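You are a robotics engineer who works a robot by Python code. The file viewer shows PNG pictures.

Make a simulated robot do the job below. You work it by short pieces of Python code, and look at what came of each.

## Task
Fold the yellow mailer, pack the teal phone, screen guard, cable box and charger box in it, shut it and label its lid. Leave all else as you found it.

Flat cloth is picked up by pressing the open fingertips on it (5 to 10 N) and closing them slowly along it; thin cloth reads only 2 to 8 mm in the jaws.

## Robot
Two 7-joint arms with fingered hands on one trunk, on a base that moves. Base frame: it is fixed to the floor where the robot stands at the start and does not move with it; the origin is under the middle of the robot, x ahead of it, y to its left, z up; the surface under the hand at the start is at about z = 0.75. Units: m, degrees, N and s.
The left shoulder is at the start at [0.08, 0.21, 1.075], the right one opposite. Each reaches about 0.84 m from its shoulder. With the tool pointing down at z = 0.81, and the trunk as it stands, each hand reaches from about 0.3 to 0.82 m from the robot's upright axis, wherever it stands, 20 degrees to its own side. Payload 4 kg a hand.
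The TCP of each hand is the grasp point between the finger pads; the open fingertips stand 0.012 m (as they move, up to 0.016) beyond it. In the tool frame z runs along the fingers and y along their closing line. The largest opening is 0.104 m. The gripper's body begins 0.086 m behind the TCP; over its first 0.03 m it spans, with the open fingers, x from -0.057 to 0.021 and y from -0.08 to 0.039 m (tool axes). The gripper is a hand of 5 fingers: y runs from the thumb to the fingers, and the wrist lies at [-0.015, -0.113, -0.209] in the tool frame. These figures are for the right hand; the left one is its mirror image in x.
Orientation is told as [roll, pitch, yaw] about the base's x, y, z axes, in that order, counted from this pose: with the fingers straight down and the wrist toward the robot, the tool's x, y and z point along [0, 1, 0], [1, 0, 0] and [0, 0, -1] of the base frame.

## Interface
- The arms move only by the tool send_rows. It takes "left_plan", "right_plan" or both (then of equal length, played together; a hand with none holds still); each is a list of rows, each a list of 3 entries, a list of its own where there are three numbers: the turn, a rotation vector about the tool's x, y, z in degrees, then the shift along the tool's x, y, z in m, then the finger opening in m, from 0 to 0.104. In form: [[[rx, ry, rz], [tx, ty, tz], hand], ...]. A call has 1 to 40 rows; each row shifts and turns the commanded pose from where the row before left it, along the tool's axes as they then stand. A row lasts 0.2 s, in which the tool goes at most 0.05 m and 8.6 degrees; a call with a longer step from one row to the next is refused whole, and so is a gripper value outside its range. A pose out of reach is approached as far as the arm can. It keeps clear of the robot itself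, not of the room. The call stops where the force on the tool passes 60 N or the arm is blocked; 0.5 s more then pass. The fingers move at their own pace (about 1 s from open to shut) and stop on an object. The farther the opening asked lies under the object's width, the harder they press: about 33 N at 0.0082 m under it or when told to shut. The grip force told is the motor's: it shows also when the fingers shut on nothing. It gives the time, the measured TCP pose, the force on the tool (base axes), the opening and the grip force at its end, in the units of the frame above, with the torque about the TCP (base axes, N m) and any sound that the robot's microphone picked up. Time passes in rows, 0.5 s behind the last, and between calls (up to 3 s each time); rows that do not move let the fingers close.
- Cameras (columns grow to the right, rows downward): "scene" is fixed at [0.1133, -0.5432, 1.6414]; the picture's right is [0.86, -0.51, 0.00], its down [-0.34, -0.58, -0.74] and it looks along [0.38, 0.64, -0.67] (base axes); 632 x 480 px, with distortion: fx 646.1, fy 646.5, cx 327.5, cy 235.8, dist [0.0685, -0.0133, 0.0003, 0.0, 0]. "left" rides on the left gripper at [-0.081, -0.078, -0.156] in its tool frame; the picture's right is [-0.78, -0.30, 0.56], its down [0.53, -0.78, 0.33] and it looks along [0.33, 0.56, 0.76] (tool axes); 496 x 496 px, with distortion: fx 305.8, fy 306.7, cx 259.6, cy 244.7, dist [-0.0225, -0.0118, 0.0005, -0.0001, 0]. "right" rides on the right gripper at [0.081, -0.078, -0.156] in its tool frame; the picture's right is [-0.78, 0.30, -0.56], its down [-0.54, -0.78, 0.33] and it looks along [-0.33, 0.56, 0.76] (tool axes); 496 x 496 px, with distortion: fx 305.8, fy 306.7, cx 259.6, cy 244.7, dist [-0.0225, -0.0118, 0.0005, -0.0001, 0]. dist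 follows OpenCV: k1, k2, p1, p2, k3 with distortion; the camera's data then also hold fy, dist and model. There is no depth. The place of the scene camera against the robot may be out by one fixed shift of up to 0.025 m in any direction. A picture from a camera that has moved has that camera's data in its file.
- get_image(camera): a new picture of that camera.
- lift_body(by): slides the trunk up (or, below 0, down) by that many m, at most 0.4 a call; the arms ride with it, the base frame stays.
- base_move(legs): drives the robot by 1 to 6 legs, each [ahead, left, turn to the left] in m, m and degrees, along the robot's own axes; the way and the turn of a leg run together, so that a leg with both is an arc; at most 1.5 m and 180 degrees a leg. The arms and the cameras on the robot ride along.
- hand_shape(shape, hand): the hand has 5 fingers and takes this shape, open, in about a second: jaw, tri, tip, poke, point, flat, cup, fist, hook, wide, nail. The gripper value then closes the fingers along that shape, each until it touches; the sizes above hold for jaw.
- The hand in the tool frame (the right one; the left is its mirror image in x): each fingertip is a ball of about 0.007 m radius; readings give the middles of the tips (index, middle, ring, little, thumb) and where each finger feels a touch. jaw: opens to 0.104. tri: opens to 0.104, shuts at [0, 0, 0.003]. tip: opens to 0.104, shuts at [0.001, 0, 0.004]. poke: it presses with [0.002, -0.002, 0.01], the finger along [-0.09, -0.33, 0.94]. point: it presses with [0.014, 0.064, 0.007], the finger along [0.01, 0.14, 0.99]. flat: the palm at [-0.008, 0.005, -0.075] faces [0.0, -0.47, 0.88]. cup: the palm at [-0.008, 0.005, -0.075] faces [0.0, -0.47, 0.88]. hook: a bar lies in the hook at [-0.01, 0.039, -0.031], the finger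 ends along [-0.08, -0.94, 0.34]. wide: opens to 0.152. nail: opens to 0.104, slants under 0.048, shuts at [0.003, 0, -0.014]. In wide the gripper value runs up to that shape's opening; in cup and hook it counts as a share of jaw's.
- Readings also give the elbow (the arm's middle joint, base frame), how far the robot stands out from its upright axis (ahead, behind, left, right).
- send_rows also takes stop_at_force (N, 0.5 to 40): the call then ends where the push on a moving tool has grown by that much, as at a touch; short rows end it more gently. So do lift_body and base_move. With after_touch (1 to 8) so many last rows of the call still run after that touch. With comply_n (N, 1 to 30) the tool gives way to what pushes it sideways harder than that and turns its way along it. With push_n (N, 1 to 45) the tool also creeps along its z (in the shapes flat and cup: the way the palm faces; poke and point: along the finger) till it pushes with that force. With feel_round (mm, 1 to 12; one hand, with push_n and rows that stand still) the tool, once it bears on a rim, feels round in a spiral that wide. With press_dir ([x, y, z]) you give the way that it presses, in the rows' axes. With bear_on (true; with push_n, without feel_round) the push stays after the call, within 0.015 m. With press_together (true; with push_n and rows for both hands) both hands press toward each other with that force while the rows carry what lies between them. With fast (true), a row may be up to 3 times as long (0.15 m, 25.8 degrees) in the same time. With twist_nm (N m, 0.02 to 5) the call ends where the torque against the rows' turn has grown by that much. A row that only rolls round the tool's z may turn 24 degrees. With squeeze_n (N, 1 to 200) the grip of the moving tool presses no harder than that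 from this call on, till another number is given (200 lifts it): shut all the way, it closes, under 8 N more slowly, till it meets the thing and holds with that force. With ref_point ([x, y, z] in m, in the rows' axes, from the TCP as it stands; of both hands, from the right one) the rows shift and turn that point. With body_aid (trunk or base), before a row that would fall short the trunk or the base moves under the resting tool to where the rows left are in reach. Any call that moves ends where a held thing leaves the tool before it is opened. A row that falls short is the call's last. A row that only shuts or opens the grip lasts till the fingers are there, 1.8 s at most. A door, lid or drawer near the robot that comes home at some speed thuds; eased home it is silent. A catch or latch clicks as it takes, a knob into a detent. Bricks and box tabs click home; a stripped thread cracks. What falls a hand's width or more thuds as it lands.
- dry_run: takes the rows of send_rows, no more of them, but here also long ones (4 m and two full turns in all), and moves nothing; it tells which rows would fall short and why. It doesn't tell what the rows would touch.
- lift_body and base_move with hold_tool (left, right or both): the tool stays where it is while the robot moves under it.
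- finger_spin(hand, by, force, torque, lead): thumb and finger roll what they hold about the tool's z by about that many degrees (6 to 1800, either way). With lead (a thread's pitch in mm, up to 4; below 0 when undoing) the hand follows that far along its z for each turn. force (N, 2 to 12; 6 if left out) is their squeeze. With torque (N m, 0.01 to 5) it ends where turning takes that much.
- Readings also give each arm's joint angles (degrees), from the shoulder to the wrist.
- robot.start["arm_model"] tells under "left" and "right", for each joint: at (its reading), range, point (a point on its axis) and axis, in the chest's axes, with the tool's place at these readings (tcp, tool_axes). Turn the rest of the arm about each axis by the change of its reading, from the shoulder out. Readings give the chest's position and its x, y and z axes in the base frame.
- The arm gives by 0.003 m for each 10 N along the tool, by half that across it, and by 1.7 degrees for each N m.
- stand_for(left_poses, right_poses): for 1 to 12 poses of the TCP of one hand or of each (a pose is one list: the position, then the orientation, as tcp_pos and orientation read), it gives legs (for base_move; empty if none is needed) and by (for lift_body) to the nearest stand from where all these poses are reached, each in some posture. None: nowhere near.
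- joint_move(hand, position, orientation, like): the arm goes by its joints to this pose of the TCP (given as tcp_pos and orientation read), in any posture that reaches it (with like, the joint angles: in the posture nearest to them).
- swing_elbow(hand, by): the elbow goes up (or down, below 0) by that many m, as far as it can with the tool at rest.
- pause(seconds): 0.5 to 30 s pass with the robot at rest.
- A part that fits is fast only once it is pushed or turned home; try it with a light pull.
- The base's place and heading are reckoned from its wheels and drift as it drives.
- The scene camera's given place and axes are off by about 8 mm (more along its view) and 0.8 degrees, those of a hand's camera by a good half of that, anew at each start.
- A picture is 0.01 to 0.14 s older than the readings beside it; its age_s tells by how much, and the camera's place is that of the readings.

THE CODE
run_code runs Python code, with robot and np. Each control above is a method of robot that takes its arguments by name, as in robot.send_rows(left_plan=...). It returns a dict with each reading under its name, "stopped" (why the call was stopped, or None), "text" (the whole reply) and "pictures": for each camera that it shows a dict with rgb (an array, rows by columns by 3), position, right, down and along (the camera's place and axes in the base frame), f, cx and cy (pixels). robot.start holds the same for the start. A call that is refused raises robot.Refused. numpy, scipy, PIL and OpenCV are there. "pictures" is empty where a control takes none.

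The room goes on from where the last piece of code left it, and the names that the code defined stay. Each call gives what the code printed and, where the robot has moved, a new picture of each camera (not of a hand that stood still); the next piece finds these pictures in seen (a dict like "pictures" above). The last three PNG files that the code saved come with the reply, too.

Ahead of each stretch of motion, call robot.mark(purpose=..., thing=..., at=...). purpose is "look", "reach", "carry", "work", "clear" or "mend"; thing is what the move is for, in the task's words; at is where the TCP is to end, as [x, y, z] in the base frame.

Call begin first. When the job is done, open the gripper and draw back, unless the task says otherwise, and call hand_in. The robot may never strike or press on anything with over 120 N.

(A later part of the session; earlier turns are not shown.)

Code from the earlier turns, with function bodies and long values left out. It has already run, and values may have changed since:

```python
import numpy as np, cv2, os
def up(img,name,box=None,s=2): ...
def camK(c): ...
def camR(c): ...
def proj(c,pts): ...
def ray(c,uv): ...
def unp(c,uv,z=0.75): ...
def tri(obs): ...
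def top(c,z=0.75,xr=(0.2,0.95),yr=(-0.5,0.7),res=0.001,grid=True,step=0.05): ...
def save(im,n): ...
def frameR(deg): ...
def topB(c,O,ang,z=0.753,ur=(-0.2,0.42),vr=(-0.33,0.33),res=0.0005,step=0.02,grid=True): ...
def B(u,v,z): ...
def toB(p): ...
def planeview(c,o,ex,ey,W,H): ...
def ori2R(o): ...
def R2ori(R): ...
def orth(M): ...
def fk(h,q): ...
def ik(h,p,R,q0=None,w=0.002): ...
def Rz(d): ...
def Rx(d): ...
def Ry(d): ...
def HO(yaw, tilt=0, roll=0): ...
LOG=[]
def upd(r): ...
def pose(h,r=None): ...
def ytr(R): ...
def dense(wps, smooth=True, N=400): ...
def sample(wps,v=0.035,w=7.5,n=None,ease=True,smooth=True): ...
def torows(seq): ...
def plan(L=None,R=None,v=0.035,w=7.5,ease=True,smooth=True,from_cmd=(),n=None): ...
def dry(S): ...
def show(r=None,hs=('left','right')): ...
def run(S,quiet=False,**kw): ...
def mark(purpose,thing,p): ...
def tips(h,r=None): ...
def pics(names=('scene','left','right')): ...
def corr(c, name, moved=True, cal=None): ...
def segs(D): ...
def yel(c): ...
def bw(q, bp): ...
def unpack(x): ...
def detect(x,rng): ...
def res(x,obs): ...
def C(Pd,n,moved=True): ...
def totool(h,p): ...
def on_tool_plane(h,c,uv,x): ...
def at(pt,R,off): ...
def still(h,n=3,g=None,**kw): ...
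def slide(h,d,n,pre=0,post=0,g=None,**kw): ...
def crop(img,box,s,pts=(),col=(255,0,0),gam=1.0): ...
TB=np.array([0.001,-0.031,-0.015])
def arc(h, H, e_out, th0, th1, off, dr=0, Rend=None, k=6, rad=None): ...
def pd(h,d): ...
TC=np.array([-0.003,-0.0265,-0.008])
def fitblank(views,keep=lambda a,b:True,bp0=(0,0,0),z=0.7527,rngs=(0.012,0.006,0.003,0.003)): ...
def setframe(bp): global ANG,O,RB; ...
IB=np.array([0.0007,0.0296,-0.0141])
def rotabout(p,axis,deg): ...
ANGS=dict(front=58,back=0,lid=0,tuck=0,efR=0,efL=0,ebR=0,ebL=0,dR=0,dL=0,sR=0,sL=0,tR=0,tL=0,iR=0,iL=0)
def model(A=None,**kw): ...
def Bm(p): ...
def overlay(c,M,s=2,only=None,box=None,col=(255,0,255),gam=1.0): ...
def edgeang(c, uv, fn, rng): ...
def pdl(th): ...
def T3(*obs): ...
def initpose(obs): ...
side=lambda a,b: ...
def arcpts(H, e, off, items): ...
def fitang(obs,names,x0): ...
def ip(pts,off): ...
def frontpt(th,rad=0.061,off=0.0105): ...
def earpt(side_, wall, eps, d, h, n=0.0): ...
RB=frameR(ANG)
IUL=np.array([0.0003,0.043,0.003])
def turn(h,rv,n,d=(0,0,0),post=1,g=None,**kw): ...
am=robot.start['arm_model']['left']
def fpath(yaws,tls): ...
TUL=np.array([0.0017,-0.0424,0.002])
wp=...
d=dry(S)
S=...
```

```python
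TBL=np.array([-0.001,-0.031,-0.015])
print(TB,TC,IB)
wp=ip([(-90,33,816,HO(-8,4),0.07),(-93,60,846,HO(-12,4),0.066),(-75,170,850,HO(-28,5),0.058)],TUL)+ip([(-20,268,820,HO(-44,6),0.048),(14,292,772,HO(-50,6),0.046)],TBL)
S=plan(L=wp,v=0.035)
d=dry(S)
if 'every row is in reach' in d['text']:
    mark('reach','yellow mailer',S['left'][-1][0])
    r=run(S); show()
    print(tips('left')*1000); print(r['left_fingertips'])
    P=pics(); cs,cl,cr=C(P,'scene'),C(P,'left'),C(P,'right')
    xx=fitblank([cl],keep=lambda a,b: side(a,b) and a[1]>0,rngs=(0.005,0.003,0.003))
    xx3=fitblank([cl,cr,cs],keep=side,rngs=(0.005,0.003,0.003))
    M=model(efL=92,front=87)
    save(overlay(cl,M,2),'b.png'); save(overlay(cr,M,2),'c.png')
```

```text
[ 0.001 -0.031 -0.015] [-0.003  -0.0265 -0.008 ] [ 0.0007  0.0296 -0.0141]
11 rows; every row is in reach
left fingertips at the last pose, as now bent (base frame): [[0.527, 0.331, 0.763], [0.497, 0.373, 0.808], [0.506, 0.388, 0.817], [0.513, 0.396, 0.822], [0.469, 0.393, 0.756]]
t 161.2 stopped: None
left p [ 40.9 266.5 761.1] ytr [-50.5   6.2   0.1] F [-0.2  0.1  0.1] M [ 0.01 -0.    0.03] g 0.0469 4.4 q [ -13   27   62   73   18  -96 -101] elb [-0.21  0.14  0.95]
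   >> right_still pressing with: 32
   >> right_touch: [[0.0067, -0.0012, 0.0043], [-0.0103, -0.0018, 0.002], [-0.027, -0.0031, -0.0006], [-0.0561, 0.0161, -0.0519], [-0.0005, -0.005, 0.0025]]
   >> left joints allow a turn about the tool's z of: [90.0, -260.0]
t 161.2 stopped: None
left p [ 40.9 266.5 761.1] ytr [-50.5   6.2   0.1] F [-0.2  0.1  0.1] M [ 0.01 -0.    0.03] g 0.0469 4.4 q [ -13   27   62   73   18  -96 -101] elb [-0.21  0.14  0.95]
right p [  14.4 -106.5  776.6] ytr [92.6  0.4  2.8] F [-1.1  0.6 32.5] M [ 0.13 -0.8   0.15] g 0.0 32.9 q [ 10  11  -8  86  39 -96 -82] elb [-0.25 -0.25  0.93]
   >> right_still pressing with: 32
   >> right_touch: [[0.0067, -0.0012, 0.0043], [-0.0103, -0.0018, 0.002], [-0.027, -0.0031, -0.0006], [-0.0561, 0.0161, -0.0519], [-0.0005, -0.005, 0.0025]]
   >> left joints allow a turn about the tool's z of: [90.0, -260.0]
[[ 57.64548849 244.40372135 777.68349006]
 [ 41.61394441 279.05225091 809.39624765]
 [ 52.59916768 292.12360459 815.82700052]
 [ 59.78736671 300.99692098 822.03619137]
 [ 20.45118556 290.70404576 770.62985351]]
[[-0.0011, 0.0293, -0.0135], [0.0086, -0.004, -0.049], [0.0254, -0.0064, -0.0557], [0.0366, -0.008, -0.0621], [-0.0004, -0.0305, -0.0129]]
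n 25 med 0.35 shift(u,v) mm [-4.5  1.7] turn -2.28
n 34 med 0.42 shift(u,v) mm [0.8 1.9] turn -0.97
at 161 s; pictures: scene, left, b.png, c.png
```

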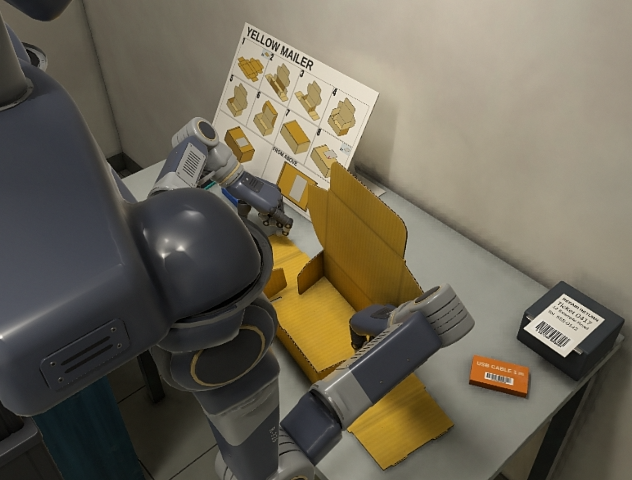

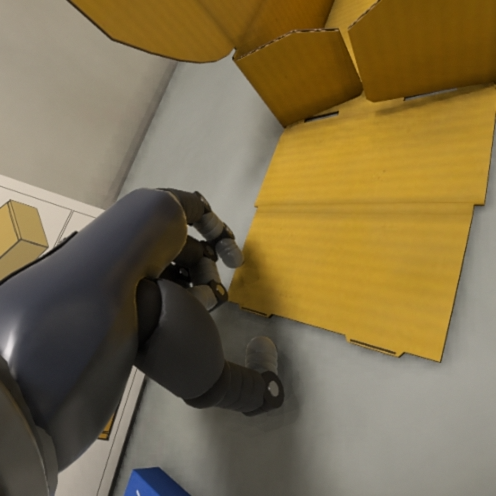

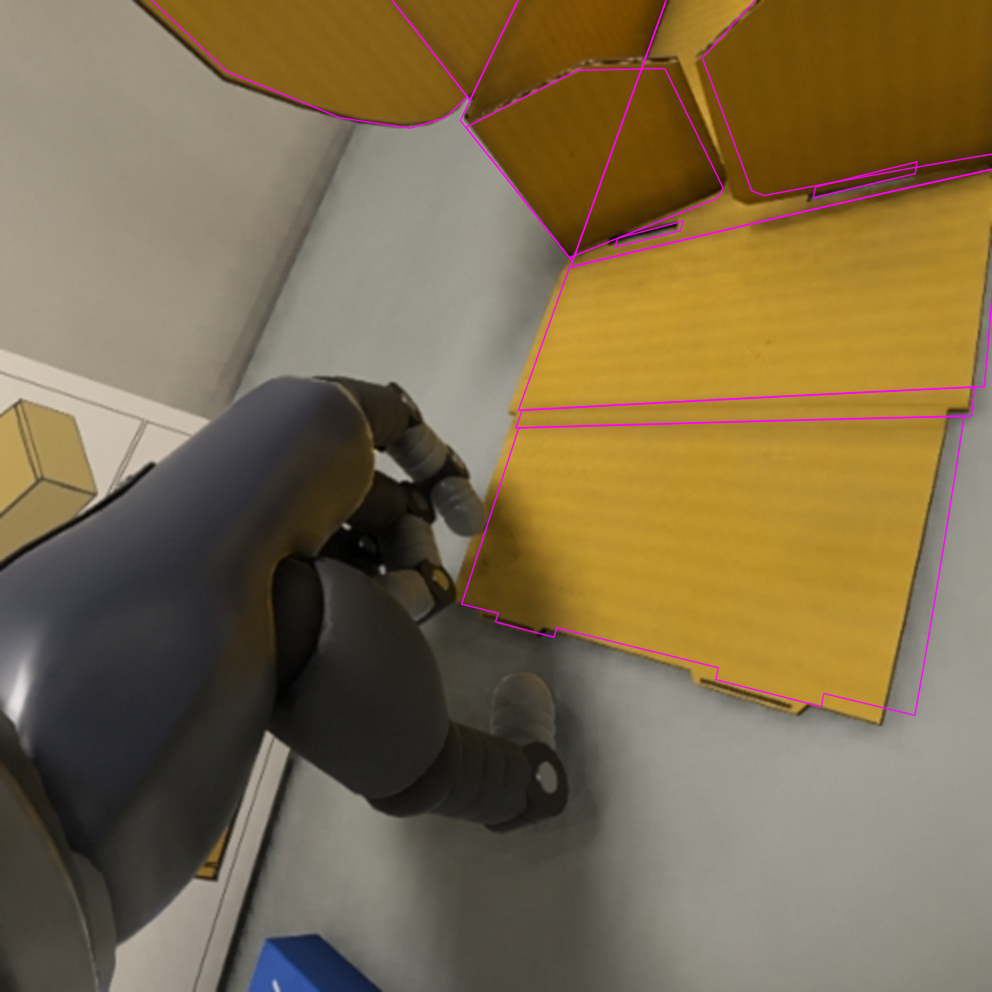

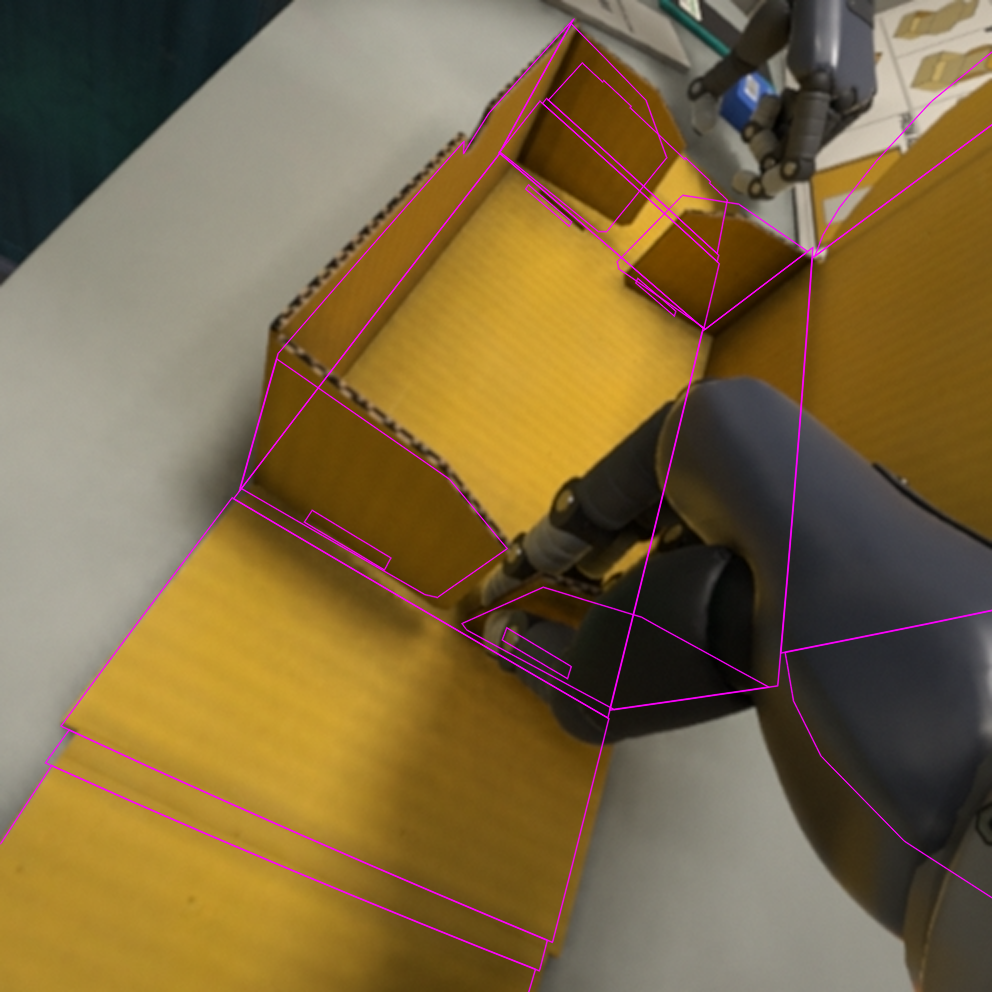

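```python
def campose(Pd,h):
    c=Pd[h]; s=-1 if h=='left' else 1
    Rc=np.array([c['right'],c['down'],c['along']]).T
    Rt=np.array([[-0.78,s*0.30,-s*0.56],[-s*0.535,-0.78,0.33],[-s*0.33,0.56,0.76]]).T
    R=orth(Rc@np.linalg.inv(Rt)); return toB(np.array(c['position'])-R@np.array([s*0.081,-0.078,-0.156]))
print(campose(P,'left')*1000, [k for k in P['left'].keys()])
b0=initpose([(cl,(-0.069,0.268),(881/2,721/2)),(cl,(0.069,0.268),(455/2,602/2)),(cl,(0.075,0.189),(510/2,411/2)),(cl,(-0.075,0.189),(970/2,408/2)),(cr,(-0.075,-0.189),(62/2,727/2)),(cr,(0.075,-0.189),(558/2,953/2))])
xx3=fitblank([cl,cr,cs],keep=side,bp0=b0,rngs=(0.003,0.003))
setframe(b0)
x=fitang([(cl,'efL',2,(735/2,198/2)),(cl,'efL',3,(695/2,57/2)),(cr,'efL',3,(684/2,148/2)),(cr,'efL',2,(630/2,222/2))],['front','efL'],[84,88])
x2=fitang([(cl,'ebL',2,(727/2,178/2)),(cl,'ebL',3,(676/2,60/2))],['back','ebL'],[90,100])
M=model(front=x[0],efL=x[1],ebL=x2[1])
save(overlay(cl,M,2),'b.png')
print(tips('left')[4]*1000)
```

```text
[ 38.13726324 266.67849712 760.98903413] ['position', 'right', 'down', 'along', 'f', 'cx', 'cy', 'fy', 'dist', 'model', 'age_s', 'rgb']
init [2.3 1. ] -0.5 [ 3.  -2.9 -2.2 -0.4 -0.5 -0.6 -3.7 -8.3  2.5 -3.8 -2.3 -6.3]
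n 23 med 0.69 shift(u,v) mm [2.4 1.7] turn -0.58
frame [0.48080565 0.09281269] 3.6474858424675647
{'front': np.float64(83.2), 'efL': np.float64(87.3)} [-0.4 -0.9 -1.5  0.7 -5.6 -2.9 -6.5 -0.4]
{'back': np.float64(96.0), 'ebL': np.float64(112.1)} [-4.6  0.7  0.6  0.4]
[ 15.58896962 289.85826131 770.62985351]
at 161 s; pictures: b.png
```

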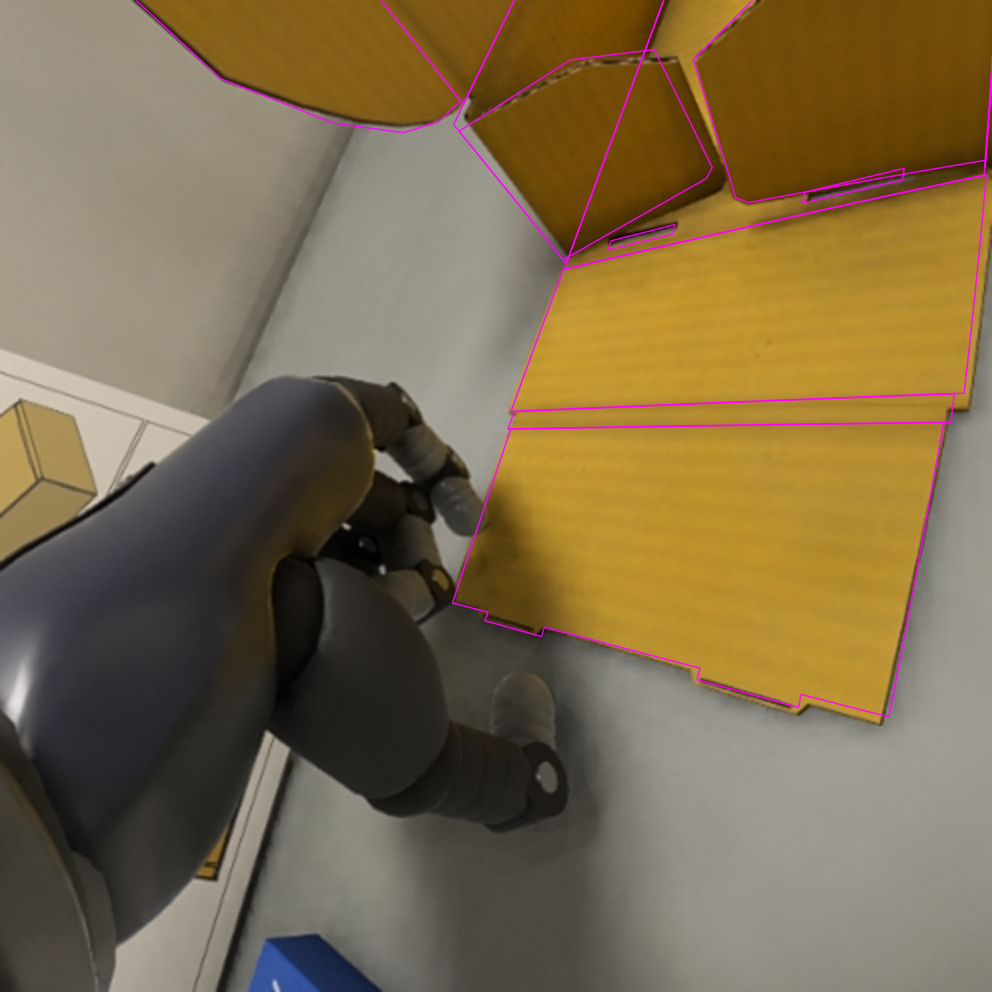

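```python
ANGS.update(front=83,efL=87,ebL=101)
mark('work','yellow mailer',at((0.011,0.272,0.7595),HO(-50,6),TBL))
S=plan(L=ip([(12,283,761,HO(-50,6))],TBL),v=0.008,ease=False,from_cmd=())
r=run(S); print(tips('left')[4]*1000)
th=tips('left')[4]
r=slide('left',(0,0.2735-th[1],0),5,pre=3,post=1,push_n=2.5,press=(0,0,-1)); print(tips('left')[4]*1000)
P=pics(['left']); cl=C(P,'left')
save(overlay(cl,model(),5,box=(200,270,400,420)),'b.png')
```

```text
t 162.7 stopped: None
left p [ 31.4 261.4 750.9] ytr [-49.3   5.9  -0.1] F [ 0.2 -0.1 -0.1] M [ 0.01  0.01 -0.03] g 0.0455 0.0 q [ -15   26   62   73   19  -94 -100] elb [-0.23  0.13  0.95]
   >> right_still pressing with: 32
   >> right_touch: [[0.0064, -0.0006, 0.0044], [-0.0105, -0.0023, 0.0025], [-0.027, -0.0033, -0.0006], [-0.0557, 0.0172, -0.0516], [-0.0002, -0.0048, 0.0012]]
   >> left joints allow a turn about the tool's z of: [100.0, -260.0]
[  9.11306757 285.56096614 763.09226783]
t 164.8 stopped: None
left p [ 32.  250.9 746.8] ytr [-49.4   5.7   0.1] F [0.4 4.6 3.6] M [ 0.02  0.06 -0.14] g 0.0471 0.0 q [-18  24  62  74  21 -93 -99] elb [-0.23  0.13  0.95]
   >> left_touch: [-, -, -, -, [-0.0007, -0.0291, -0.0065]]
   >> right_still pressing with: 32
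   >> right_touch: [[0.0061, -0.0014, 0.0042], [-0.0105, -0.0024, 0.0019], [-0.0273, -0.0039, -0.0012], [-0.0556, 0.0164, -0.0523], [-0.0002, -0.0048, 0.0019]]
   >> left joints allow a turn about the tool's z of: [100.0, -40.0]
[ 10.85440699 276.63109312 757.64331389]
at 165 s; pictures: scene, left, b.png
```

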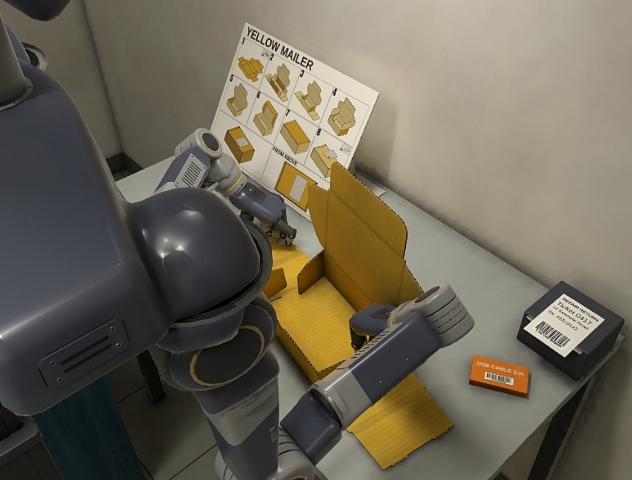

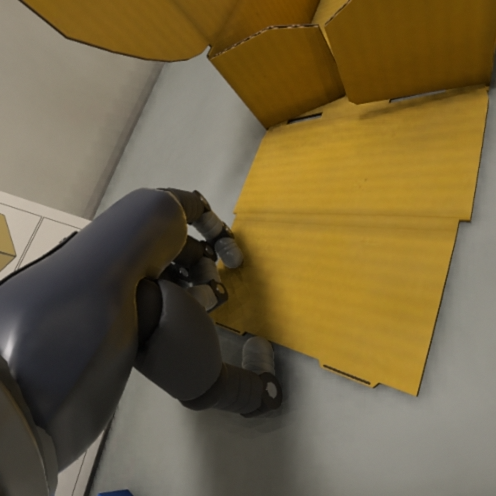

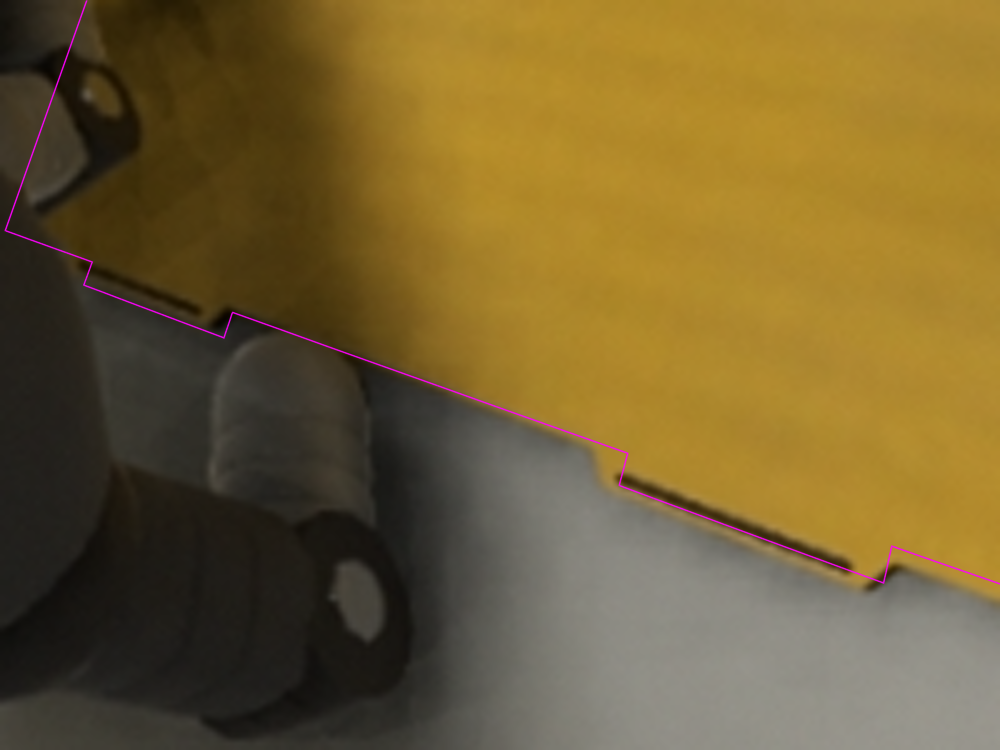

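```python
r=slide('left',(0,-0.003,0),3,post=2,push_n=2.5,press=(0,0,-1)); print(tips('left')[4]*1000)
p,R=pose('left'); print((p+R@TBL)*1000)
P=pics(['left']); cl=C(P,'left')
save(overlay(cl,model(),5,box=(200,270,400,420)),'b.png')
for l in LOG:
    if 'right_touch' in l and 60<l['time']<125 and isinstance(l.get('right_ft_force'),(list,np.ndarray)):
        pp,RR=pose('right',l)
        if pp[2]<0.752: print(l['time'],np.round((pp+RR@TB)*1000,1),ytr(RR),np.round(np.array(l['right_ft_force'])@RB,1),l['right_touch'])
```

```text
t 166.3 stopped: None
left p [ 31.8 250.9 746.9] ytr [-49.5   5.5   0.3] F [ 0.3 14.6  2.5] M [-0.01  0.04 -0.31] g 0.0476 0.0 q [-18  24  62  74  21 -92 -99] elb [-0.24  0.13  0.95]
   >> left_mean force: [-0.61, 13.03, 2.62]
   >> left_touch: [-, -, -, -, [-0.0041, -0.0282, -0.0076]]
   >> right_mean force: [-1.12, -2.57, 32.21]
   >> right_still pressing with: 32
   >> right_touch: [[0.0053, -0.0018, 0.004], [-0.01, -0.0026, 0.0021], [-0.0272, -0.0028, -0.0005], [-0.0564, 0.0164, -0.0519], [0.0, -0.0052, 0.0021]]
   >> left joints allow a turn about the tool's z of: [100.0, -40.0]
[ 11.0965987  275.21798411 757.58521299]
[ 10.04474309 274.74575818 758.85430812]
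64.0 [ 266.6 -128.9  772.3] [ 41.7 -13.8   0.7] [-1.3 -0.6  4.1] [[0.0041, 0.0357, -0.0082], None, None, None, None]
at 166 s; pictures: scene, b.png
```

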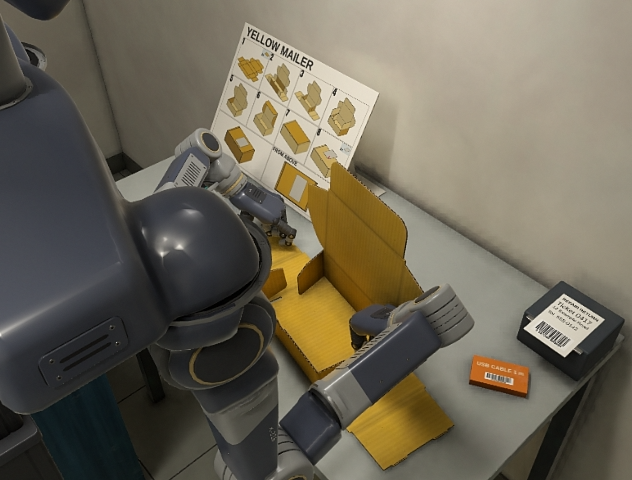

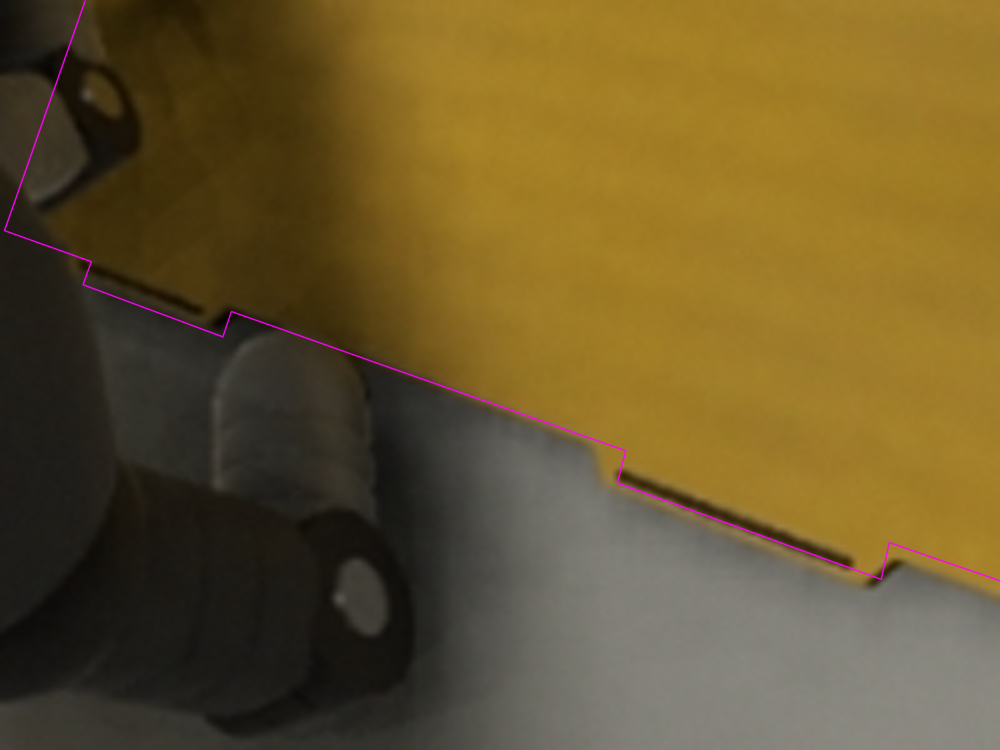

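```python
for l in LOG:
    for h in ('left','right'):
        t=l.get(h+'_touch')
        if t is not None and t[4] is not None and all(x is None for x in t[:4]):
            pp,RR=pose(h,l)
            print(l['time'],h,np.round(tips(h,l)[4]*1000,1),ytr(RR),np.round(np.array(l[h+'_ft_force'])@RB,1),t[4],l[h+'_fingertips'][4],l[h+'_grip_width'])
```

```text
20.2 right [-148.   -95.6  758.4] [8.9 7.1 0.1] [-3.3 -1.2  3.9] [-0.0016, -0.0306, -0.0067] [0.0013, -0.0308, -0.0154] 0.046
21.3 right [-145.7  -97.1  757.6] [8.9 7.  0.1] [-5.  -1.8  4.5] [-0.0022, -0.0303, -0.0077] [0.0007, -0.0323, -0.0148] 0.0473
28.6 right [-144.3 -105.5  757.5] [47.9  5.6 -0.1] [-0.9 -0.4  3.7] [-0.0021, -0.0326, -0.0062] [0.0009, -0.0312, -0.0142] 0.0466
30.5 right [-142.  -103.7  758.3] [48.   5.8 -0.2] [-4.8 -1.7  0.6] [-0.0006, -0.0284, -0.0086] [0.0027, -0.0311, -0.0146] 0.0463
32.8 right [-136.9 -105.   777. ] [47.8  5.6  0.1] [-4.2 -1.3 -3.6] [-0.0032, -0.026, -0.0079] [0.001, -0.031, -0.0141] 0.0459
34.6 right [-116.9 -101.9  806.9] [47.9  5.6 -0.1] [-4.5 -2.1 -0.2] [-0.0025, -0.0256, -0.0081] [0.0003, -0.0302, -0.0152] 0.0454
36.0 right [-78.  -93.6 826.8] [47.9  5.6  0. ] [-3.3 -2.  -0.4] [-0.0022, -0.0252, -0.0078] [0.0001, -0.0298, -0.0147] 0.0451
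37.7 right [-42.4 -83.  821.8] [26.7  6.6  0.1] [-2.4 -0.   2.2] [-0.0031, -0.0264, -0.0063] [0.002, -0.0305, -0.0148] 0.046
39.8 right [-89.2 -90.5 818. ] [26.8  6.7  0.2] [-0.9 -0.3  0.2] [-0.0011, -0.0239, -0.0158] [0.002, -0.0305, -0.0148] 0.046
156.9 left [-95.8  29.1 809.7] [-7.3  3.7 -0.2] [-0.2 -0.8  0. ] [0.0017, -0.0364, 0.0016] [0.0015, -0.0435, 0.0016] 0.0705
158.1 left [-82.5  30.2 808.9] [-7.4  4.   0.3] [-0.4  0.  -1.2] [0.0032, -0.0367, 0.002] [0.0024, -0.0424, 0.0017] 0.0701
164.8 left [ 10.9 276.6 757.6] [-49.4   5.7   0.1] [0.4 4.6 3.6] [-0.0007, -0.0291, -0.0065] [0.0007, -0.0321, -0.0141] 0.0471
166.3 left [ 11.1 275.2 757.6] [-49.5   5.5   0.3] [ 0.3 14.6  2.5] [-0.0041, -0.0282, -0.0076] [0.0001, -0.0308, -0.0137] 0.0476
at 166 s; pictures: none, as the robot has not moved
```

```python
mark('work','yellow mailer',at((0.010,0.273,0.771),HO(-50,6),TBL))
r=slide('left',(0,-0.0005,0.012),6,pre=2,post=1,push_n=5,press=(0,-1,0)); print(tips('left')[4]*1000)
p,R=pose('left'); print((p+R@TBL)*1000)
P=pics(['left','right']); cl=C(P,'left'); cr=C(P,'right')
save(overlay(cl,model(),4,box=(200,150,496,430)),'b.png')
```

```text
t 168.4 stopped: None
left p [ 30.3 252.4 758.5] ytr [-49.5   5.8   0. ] F [0.1 1.7 0.6] M [-0.02  0.01 -0.03] g 0.0454 0.1 q [-17  25  62  76  21 -95 -98] elb [-0.23  0.13  0.95]
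   >> left_touch: [-, -, -, -, [-0.0081, -0.0261, -0.008]]
   >> right_still pressing with: 32
   >> right_touch: [[0.0057, -0.0018, 0.0038], [-0.01, -0.0016, 0.002], [-0.027, -0.0033, -0.001], [-0.0559, 0.0161, -0.052], [0.0, -0.0058, 0.0026]]
   >> left joints allow a turn about the tool's z of: [90.0, -40.0]
[  7.66764742 275.68999607 770.08138365]
[  8.55612196 276.34337023 770.29046542]
at 168 s; pictures: scene, left, b.png
```

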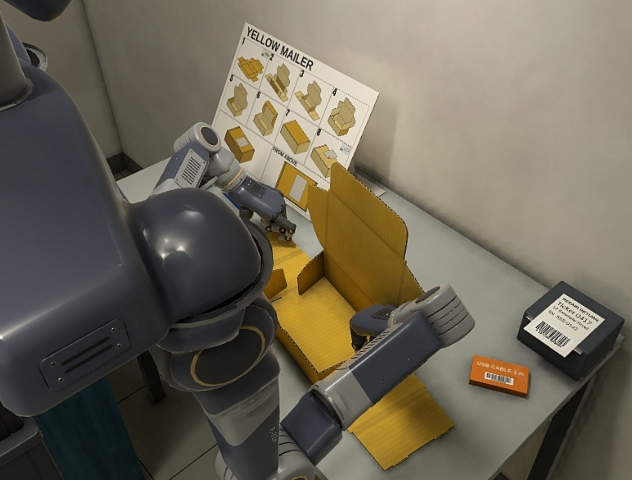

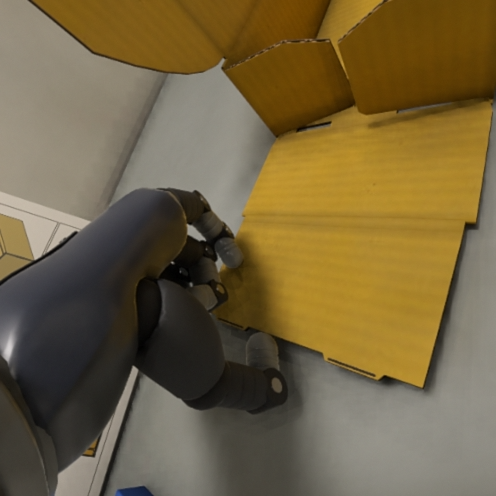

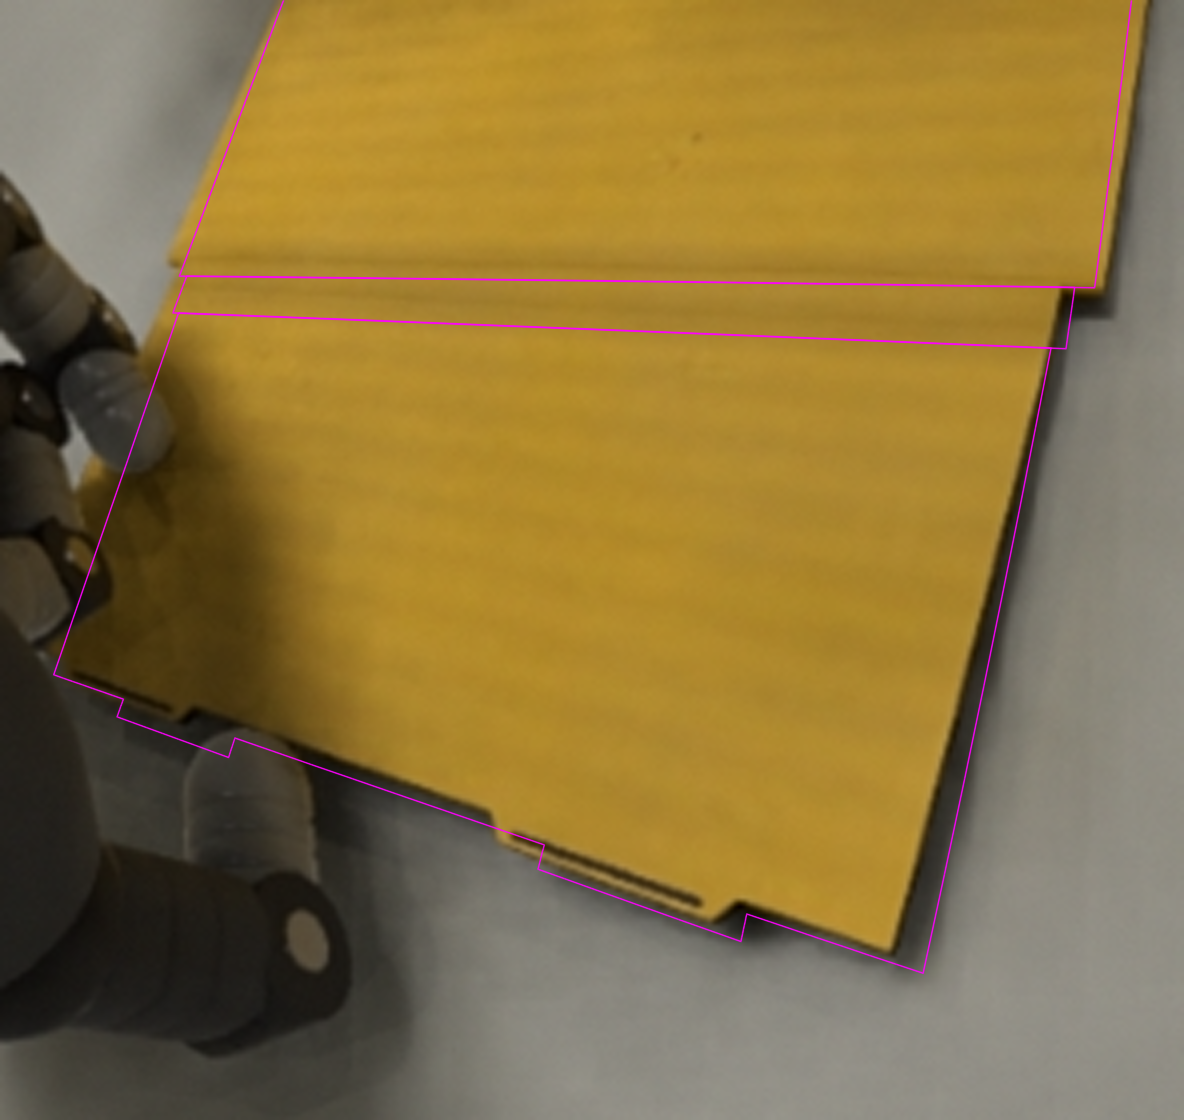

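```python
TCL=np.array([-0.004,-0.0265,-0.008])
HL=np.array([0,0.118,0.7513])
def rad(a): return (0,-np.cos(np.radians(a)),-np.sin(np.radians(a)))
wp=arc('left',HL,(0,1,0),None,24,TCL,dr=-0.0015,Rend=HO(-62,6,2))
S=plan(L=wp,v=0.007,ease=False)
d=dry(S)
mark('work','yellow mailer',S['left'][-1][0])
r=run(S,push_n=4,press_dir=pd('left',rad(12)))
p,R=pose('left'); q=p+R@TCL-HL; print(np.hypot(q[1],q[2])*1000,np.degrees(np.arctan2(q[2],q[1])))
P=pics(); cs,cl,cr=C(P,'scene'),C(P,'left'),C(P,'right')
save(overlay(cl,model(sL=20,tL=3,iL=3),2),'b.png')
```

```text
arc from r=153.0 th=4.7
8 rows; every row is in reach
left fingertips at the last pose, as now bent (base frame): [[0.507, 0.303, 0.825], [0.495, 0.339, 0.854], [0.506, 0.351, 0.863], [0.515, 0.358, 0.87], [0.474, 0.354, 0.819]]
t 170.5 stopped: None
left p [ 25.5 225.4 807.4] ytr [-62.2   6.    1.8] F [0.6 0.5 1. ] M [ 0.01 -0.03  0.04] g 0.0461 0.0 q [ -18   26   57   82   21 -106 -100] elb [-0.23  0.13  0.95]
   >> right_still pressing with: 32
   >> right_touch: [[0.0059, -0.0015, 0.0036], [-0.0094, -0.0015, 0.0024], [-0.0266, -0.0031, -0.0007], [-0.0568, 0.0154, -0.0516], [0.0004, -0.0053, 0.0015]]
   >> left joints allow a turn about the tool's z of: [130.0, -50.0]
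143.21025039251447 25.28020452987507
at 170 s; pictures: scene, left, b.png
```

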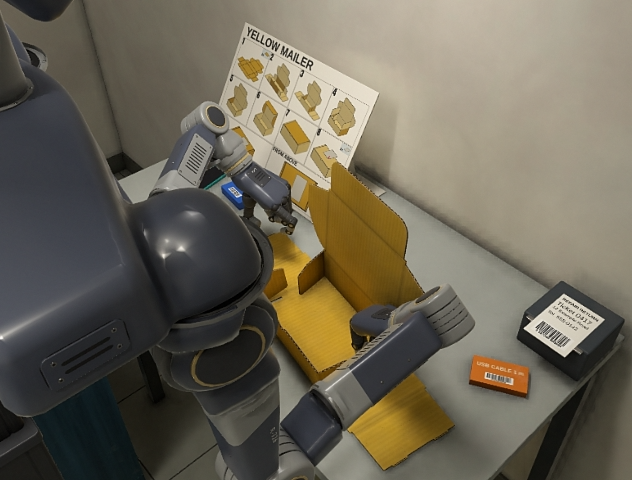

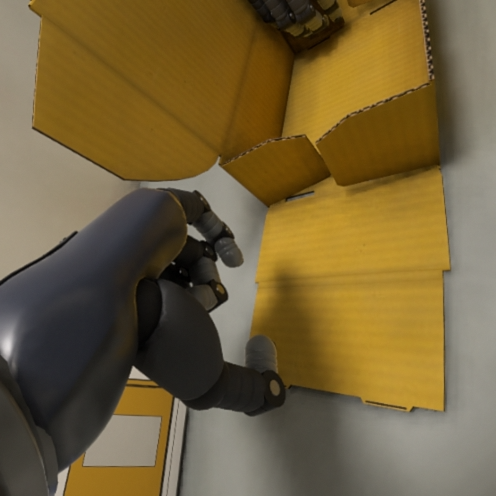

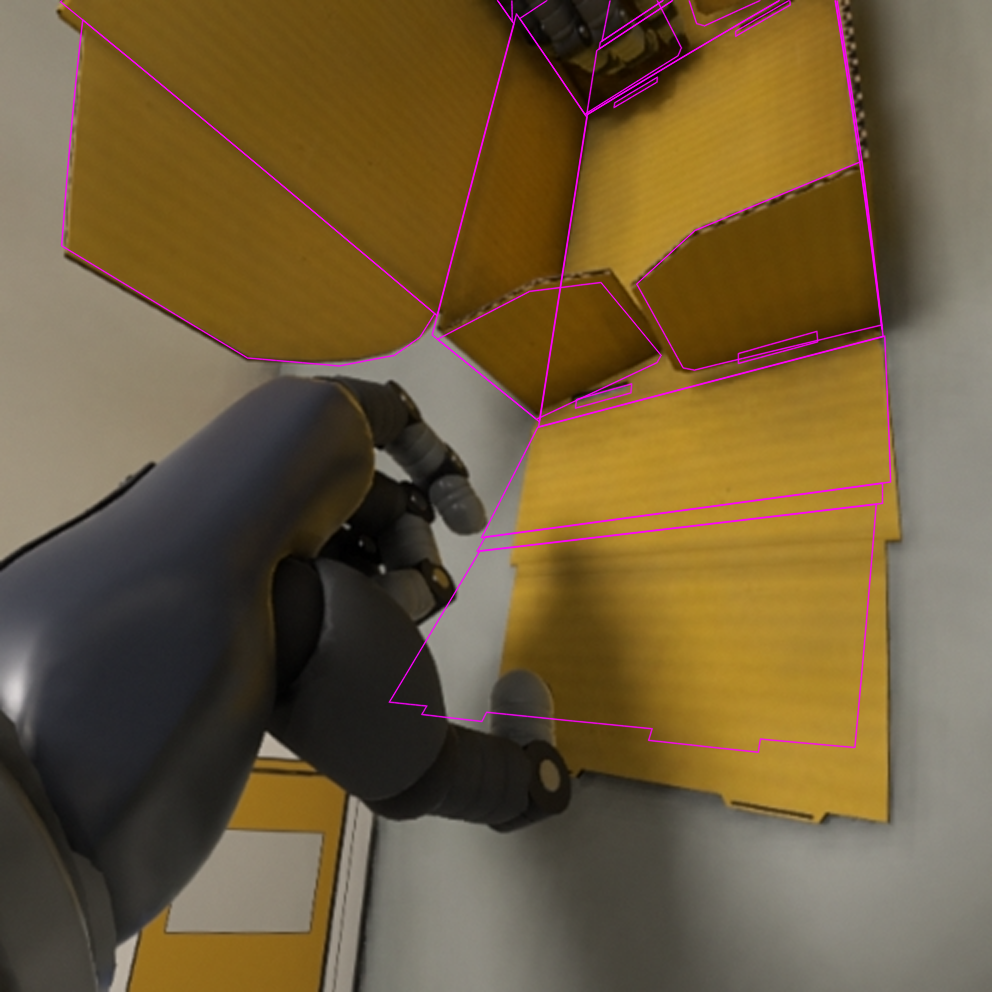

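```python
for a in (0,):
    save(overlay(cl,model(sL=a),4,box=(230,150,496,430)),'b.png')
    save(overlay(cr,model(sL=a),5,box=(230,0,430,180)),'c.png')
    save(overlay(cs,model(sL=a),6,box=(250,210,350,330)),'a.png')
```

```text
at 170 s; pictures: b.png, c.png, a.png
```

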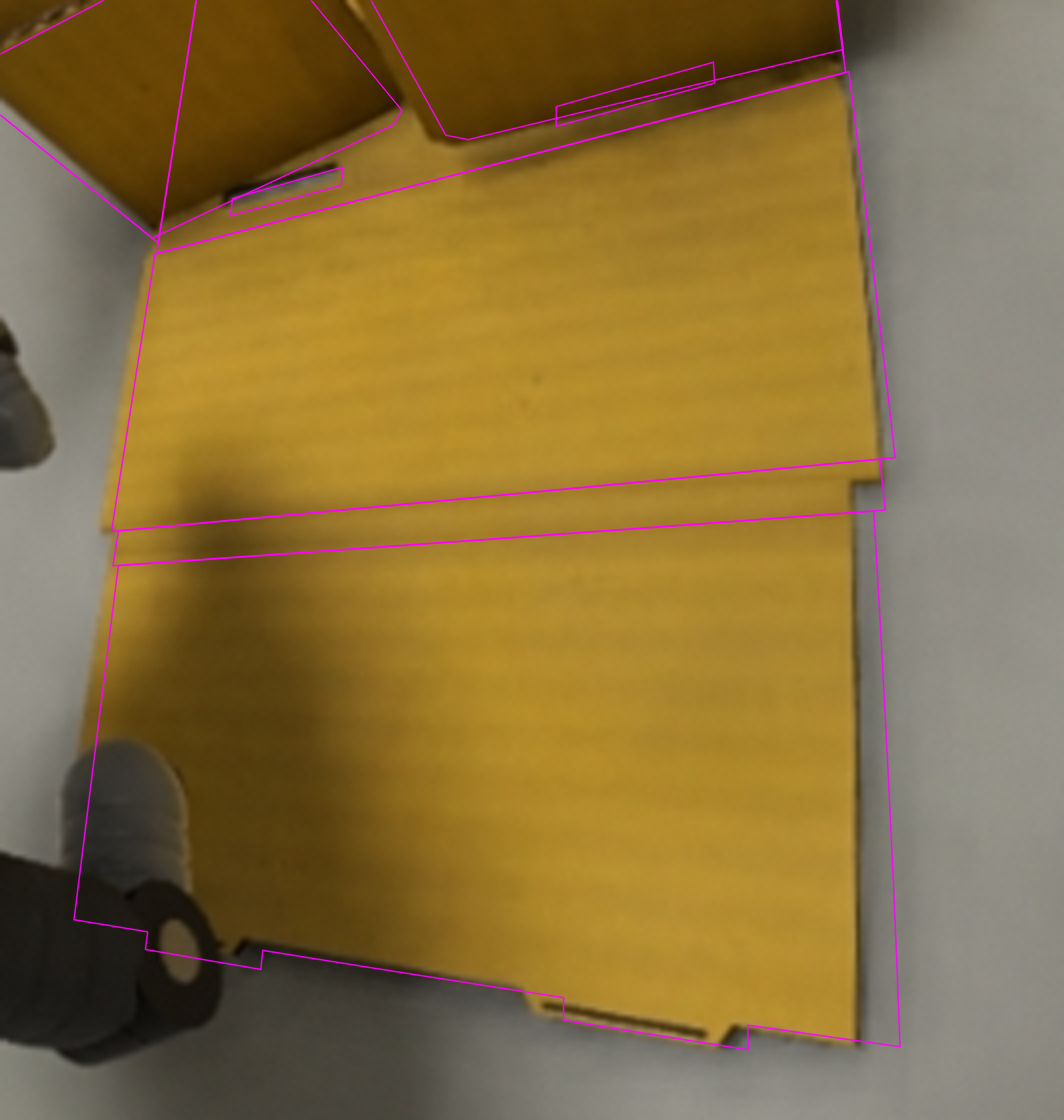

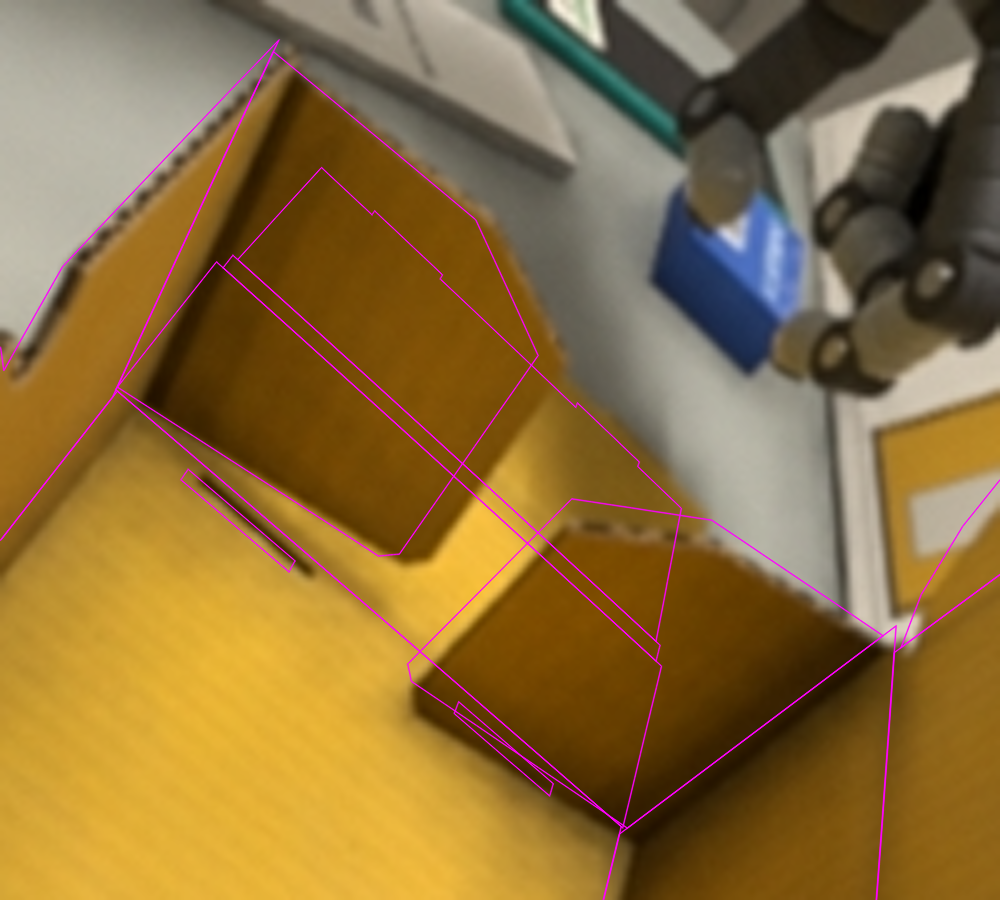

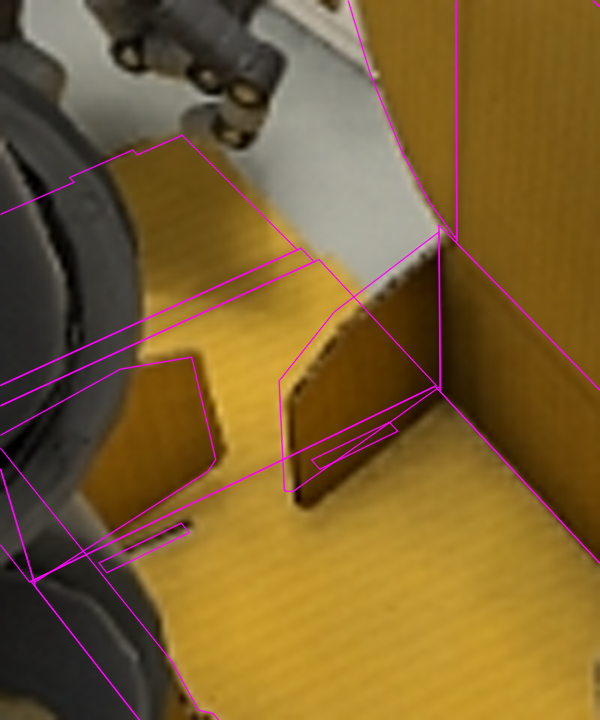

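```python
b0=initpose([(cl,(-0.075,0.118),(440.75,170)),(cl,(0.075,0.118),(267,213.75)),(cl,(0.075,0.189),(255.5,282.5)),(cl,(-0.075,0.191),(450.5,269.5)),(cr,(-0.075,-0.191),(62/2,727/2)),(cr,(0.075,-0.191),(558/2,953/2))])
setframe(b0)
Rs=HO(-68,6,4)
mark('mend','yellow mailer',at((-0.005,0.276,0.7588),Rs,TBL))
S=plan(L=ip([(2,278,800,HO(-65,6,3)),(-5,287,772,Rs),(-5,284,761,Rs)],TBL),v=0.02)
d=dry(S); r=run(S)
p,R=pose('left'); print((p+R@TBL)*1000,tips('left')[4]*1000)
P=pics(['left']); cl2=C(P,'left')
save(overlay(cl2,model(),4,box=(200,150,496,450)),'b.png')
```

```text
init [ 0.7 -0.2] -0.29 [-1.3 -2.1  0.  -1.2  0.3 -0.8 -0.2 -2.   1.9 -0.8 -1.9 -2.3]
frame [0.48151215 0.09269519] 3.3567146992179437
5 rows; every row is in reach
left fingertips at the last pose, as now bent (base frame): [[0.487, 0.321, 0.765], [0.478, 0.358, 0.795], [0.49, 0.368, 0.804], [0.499, 0.374, 0.811], [0.461, 0.376, 0.76]]
t 171.8 stopped: None
left p [  7.9 253.  748.2] ytr [-68.1   6.4   4.1] F [-0.3 -0.7  1.6] M [-0.   -0.03  0.  ] g 0.0461 0.0 q [  -9   25   54   71   21 -102 -116] elb [-0.23  0.15  0.95]
   >> right_still pressing with: 32
   >> right_touch: [[0.006, -0.0022, 0.004], [-0.0102, -0.002, 0.002], [-0.027, -0.0035, -0.0013], [-0.0558, 0.0163, -0.0519], [-0.0003, -0.005, 0.0026]]
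   >> left joints allow a turn about the tool's z of: [100.0, -280.0]
[ -6.13863707 282.3164848  759.54178101] [ -6.16984549 282.5078035  760.33071902]
at 172 s; pictures: scene, left, b.png
```

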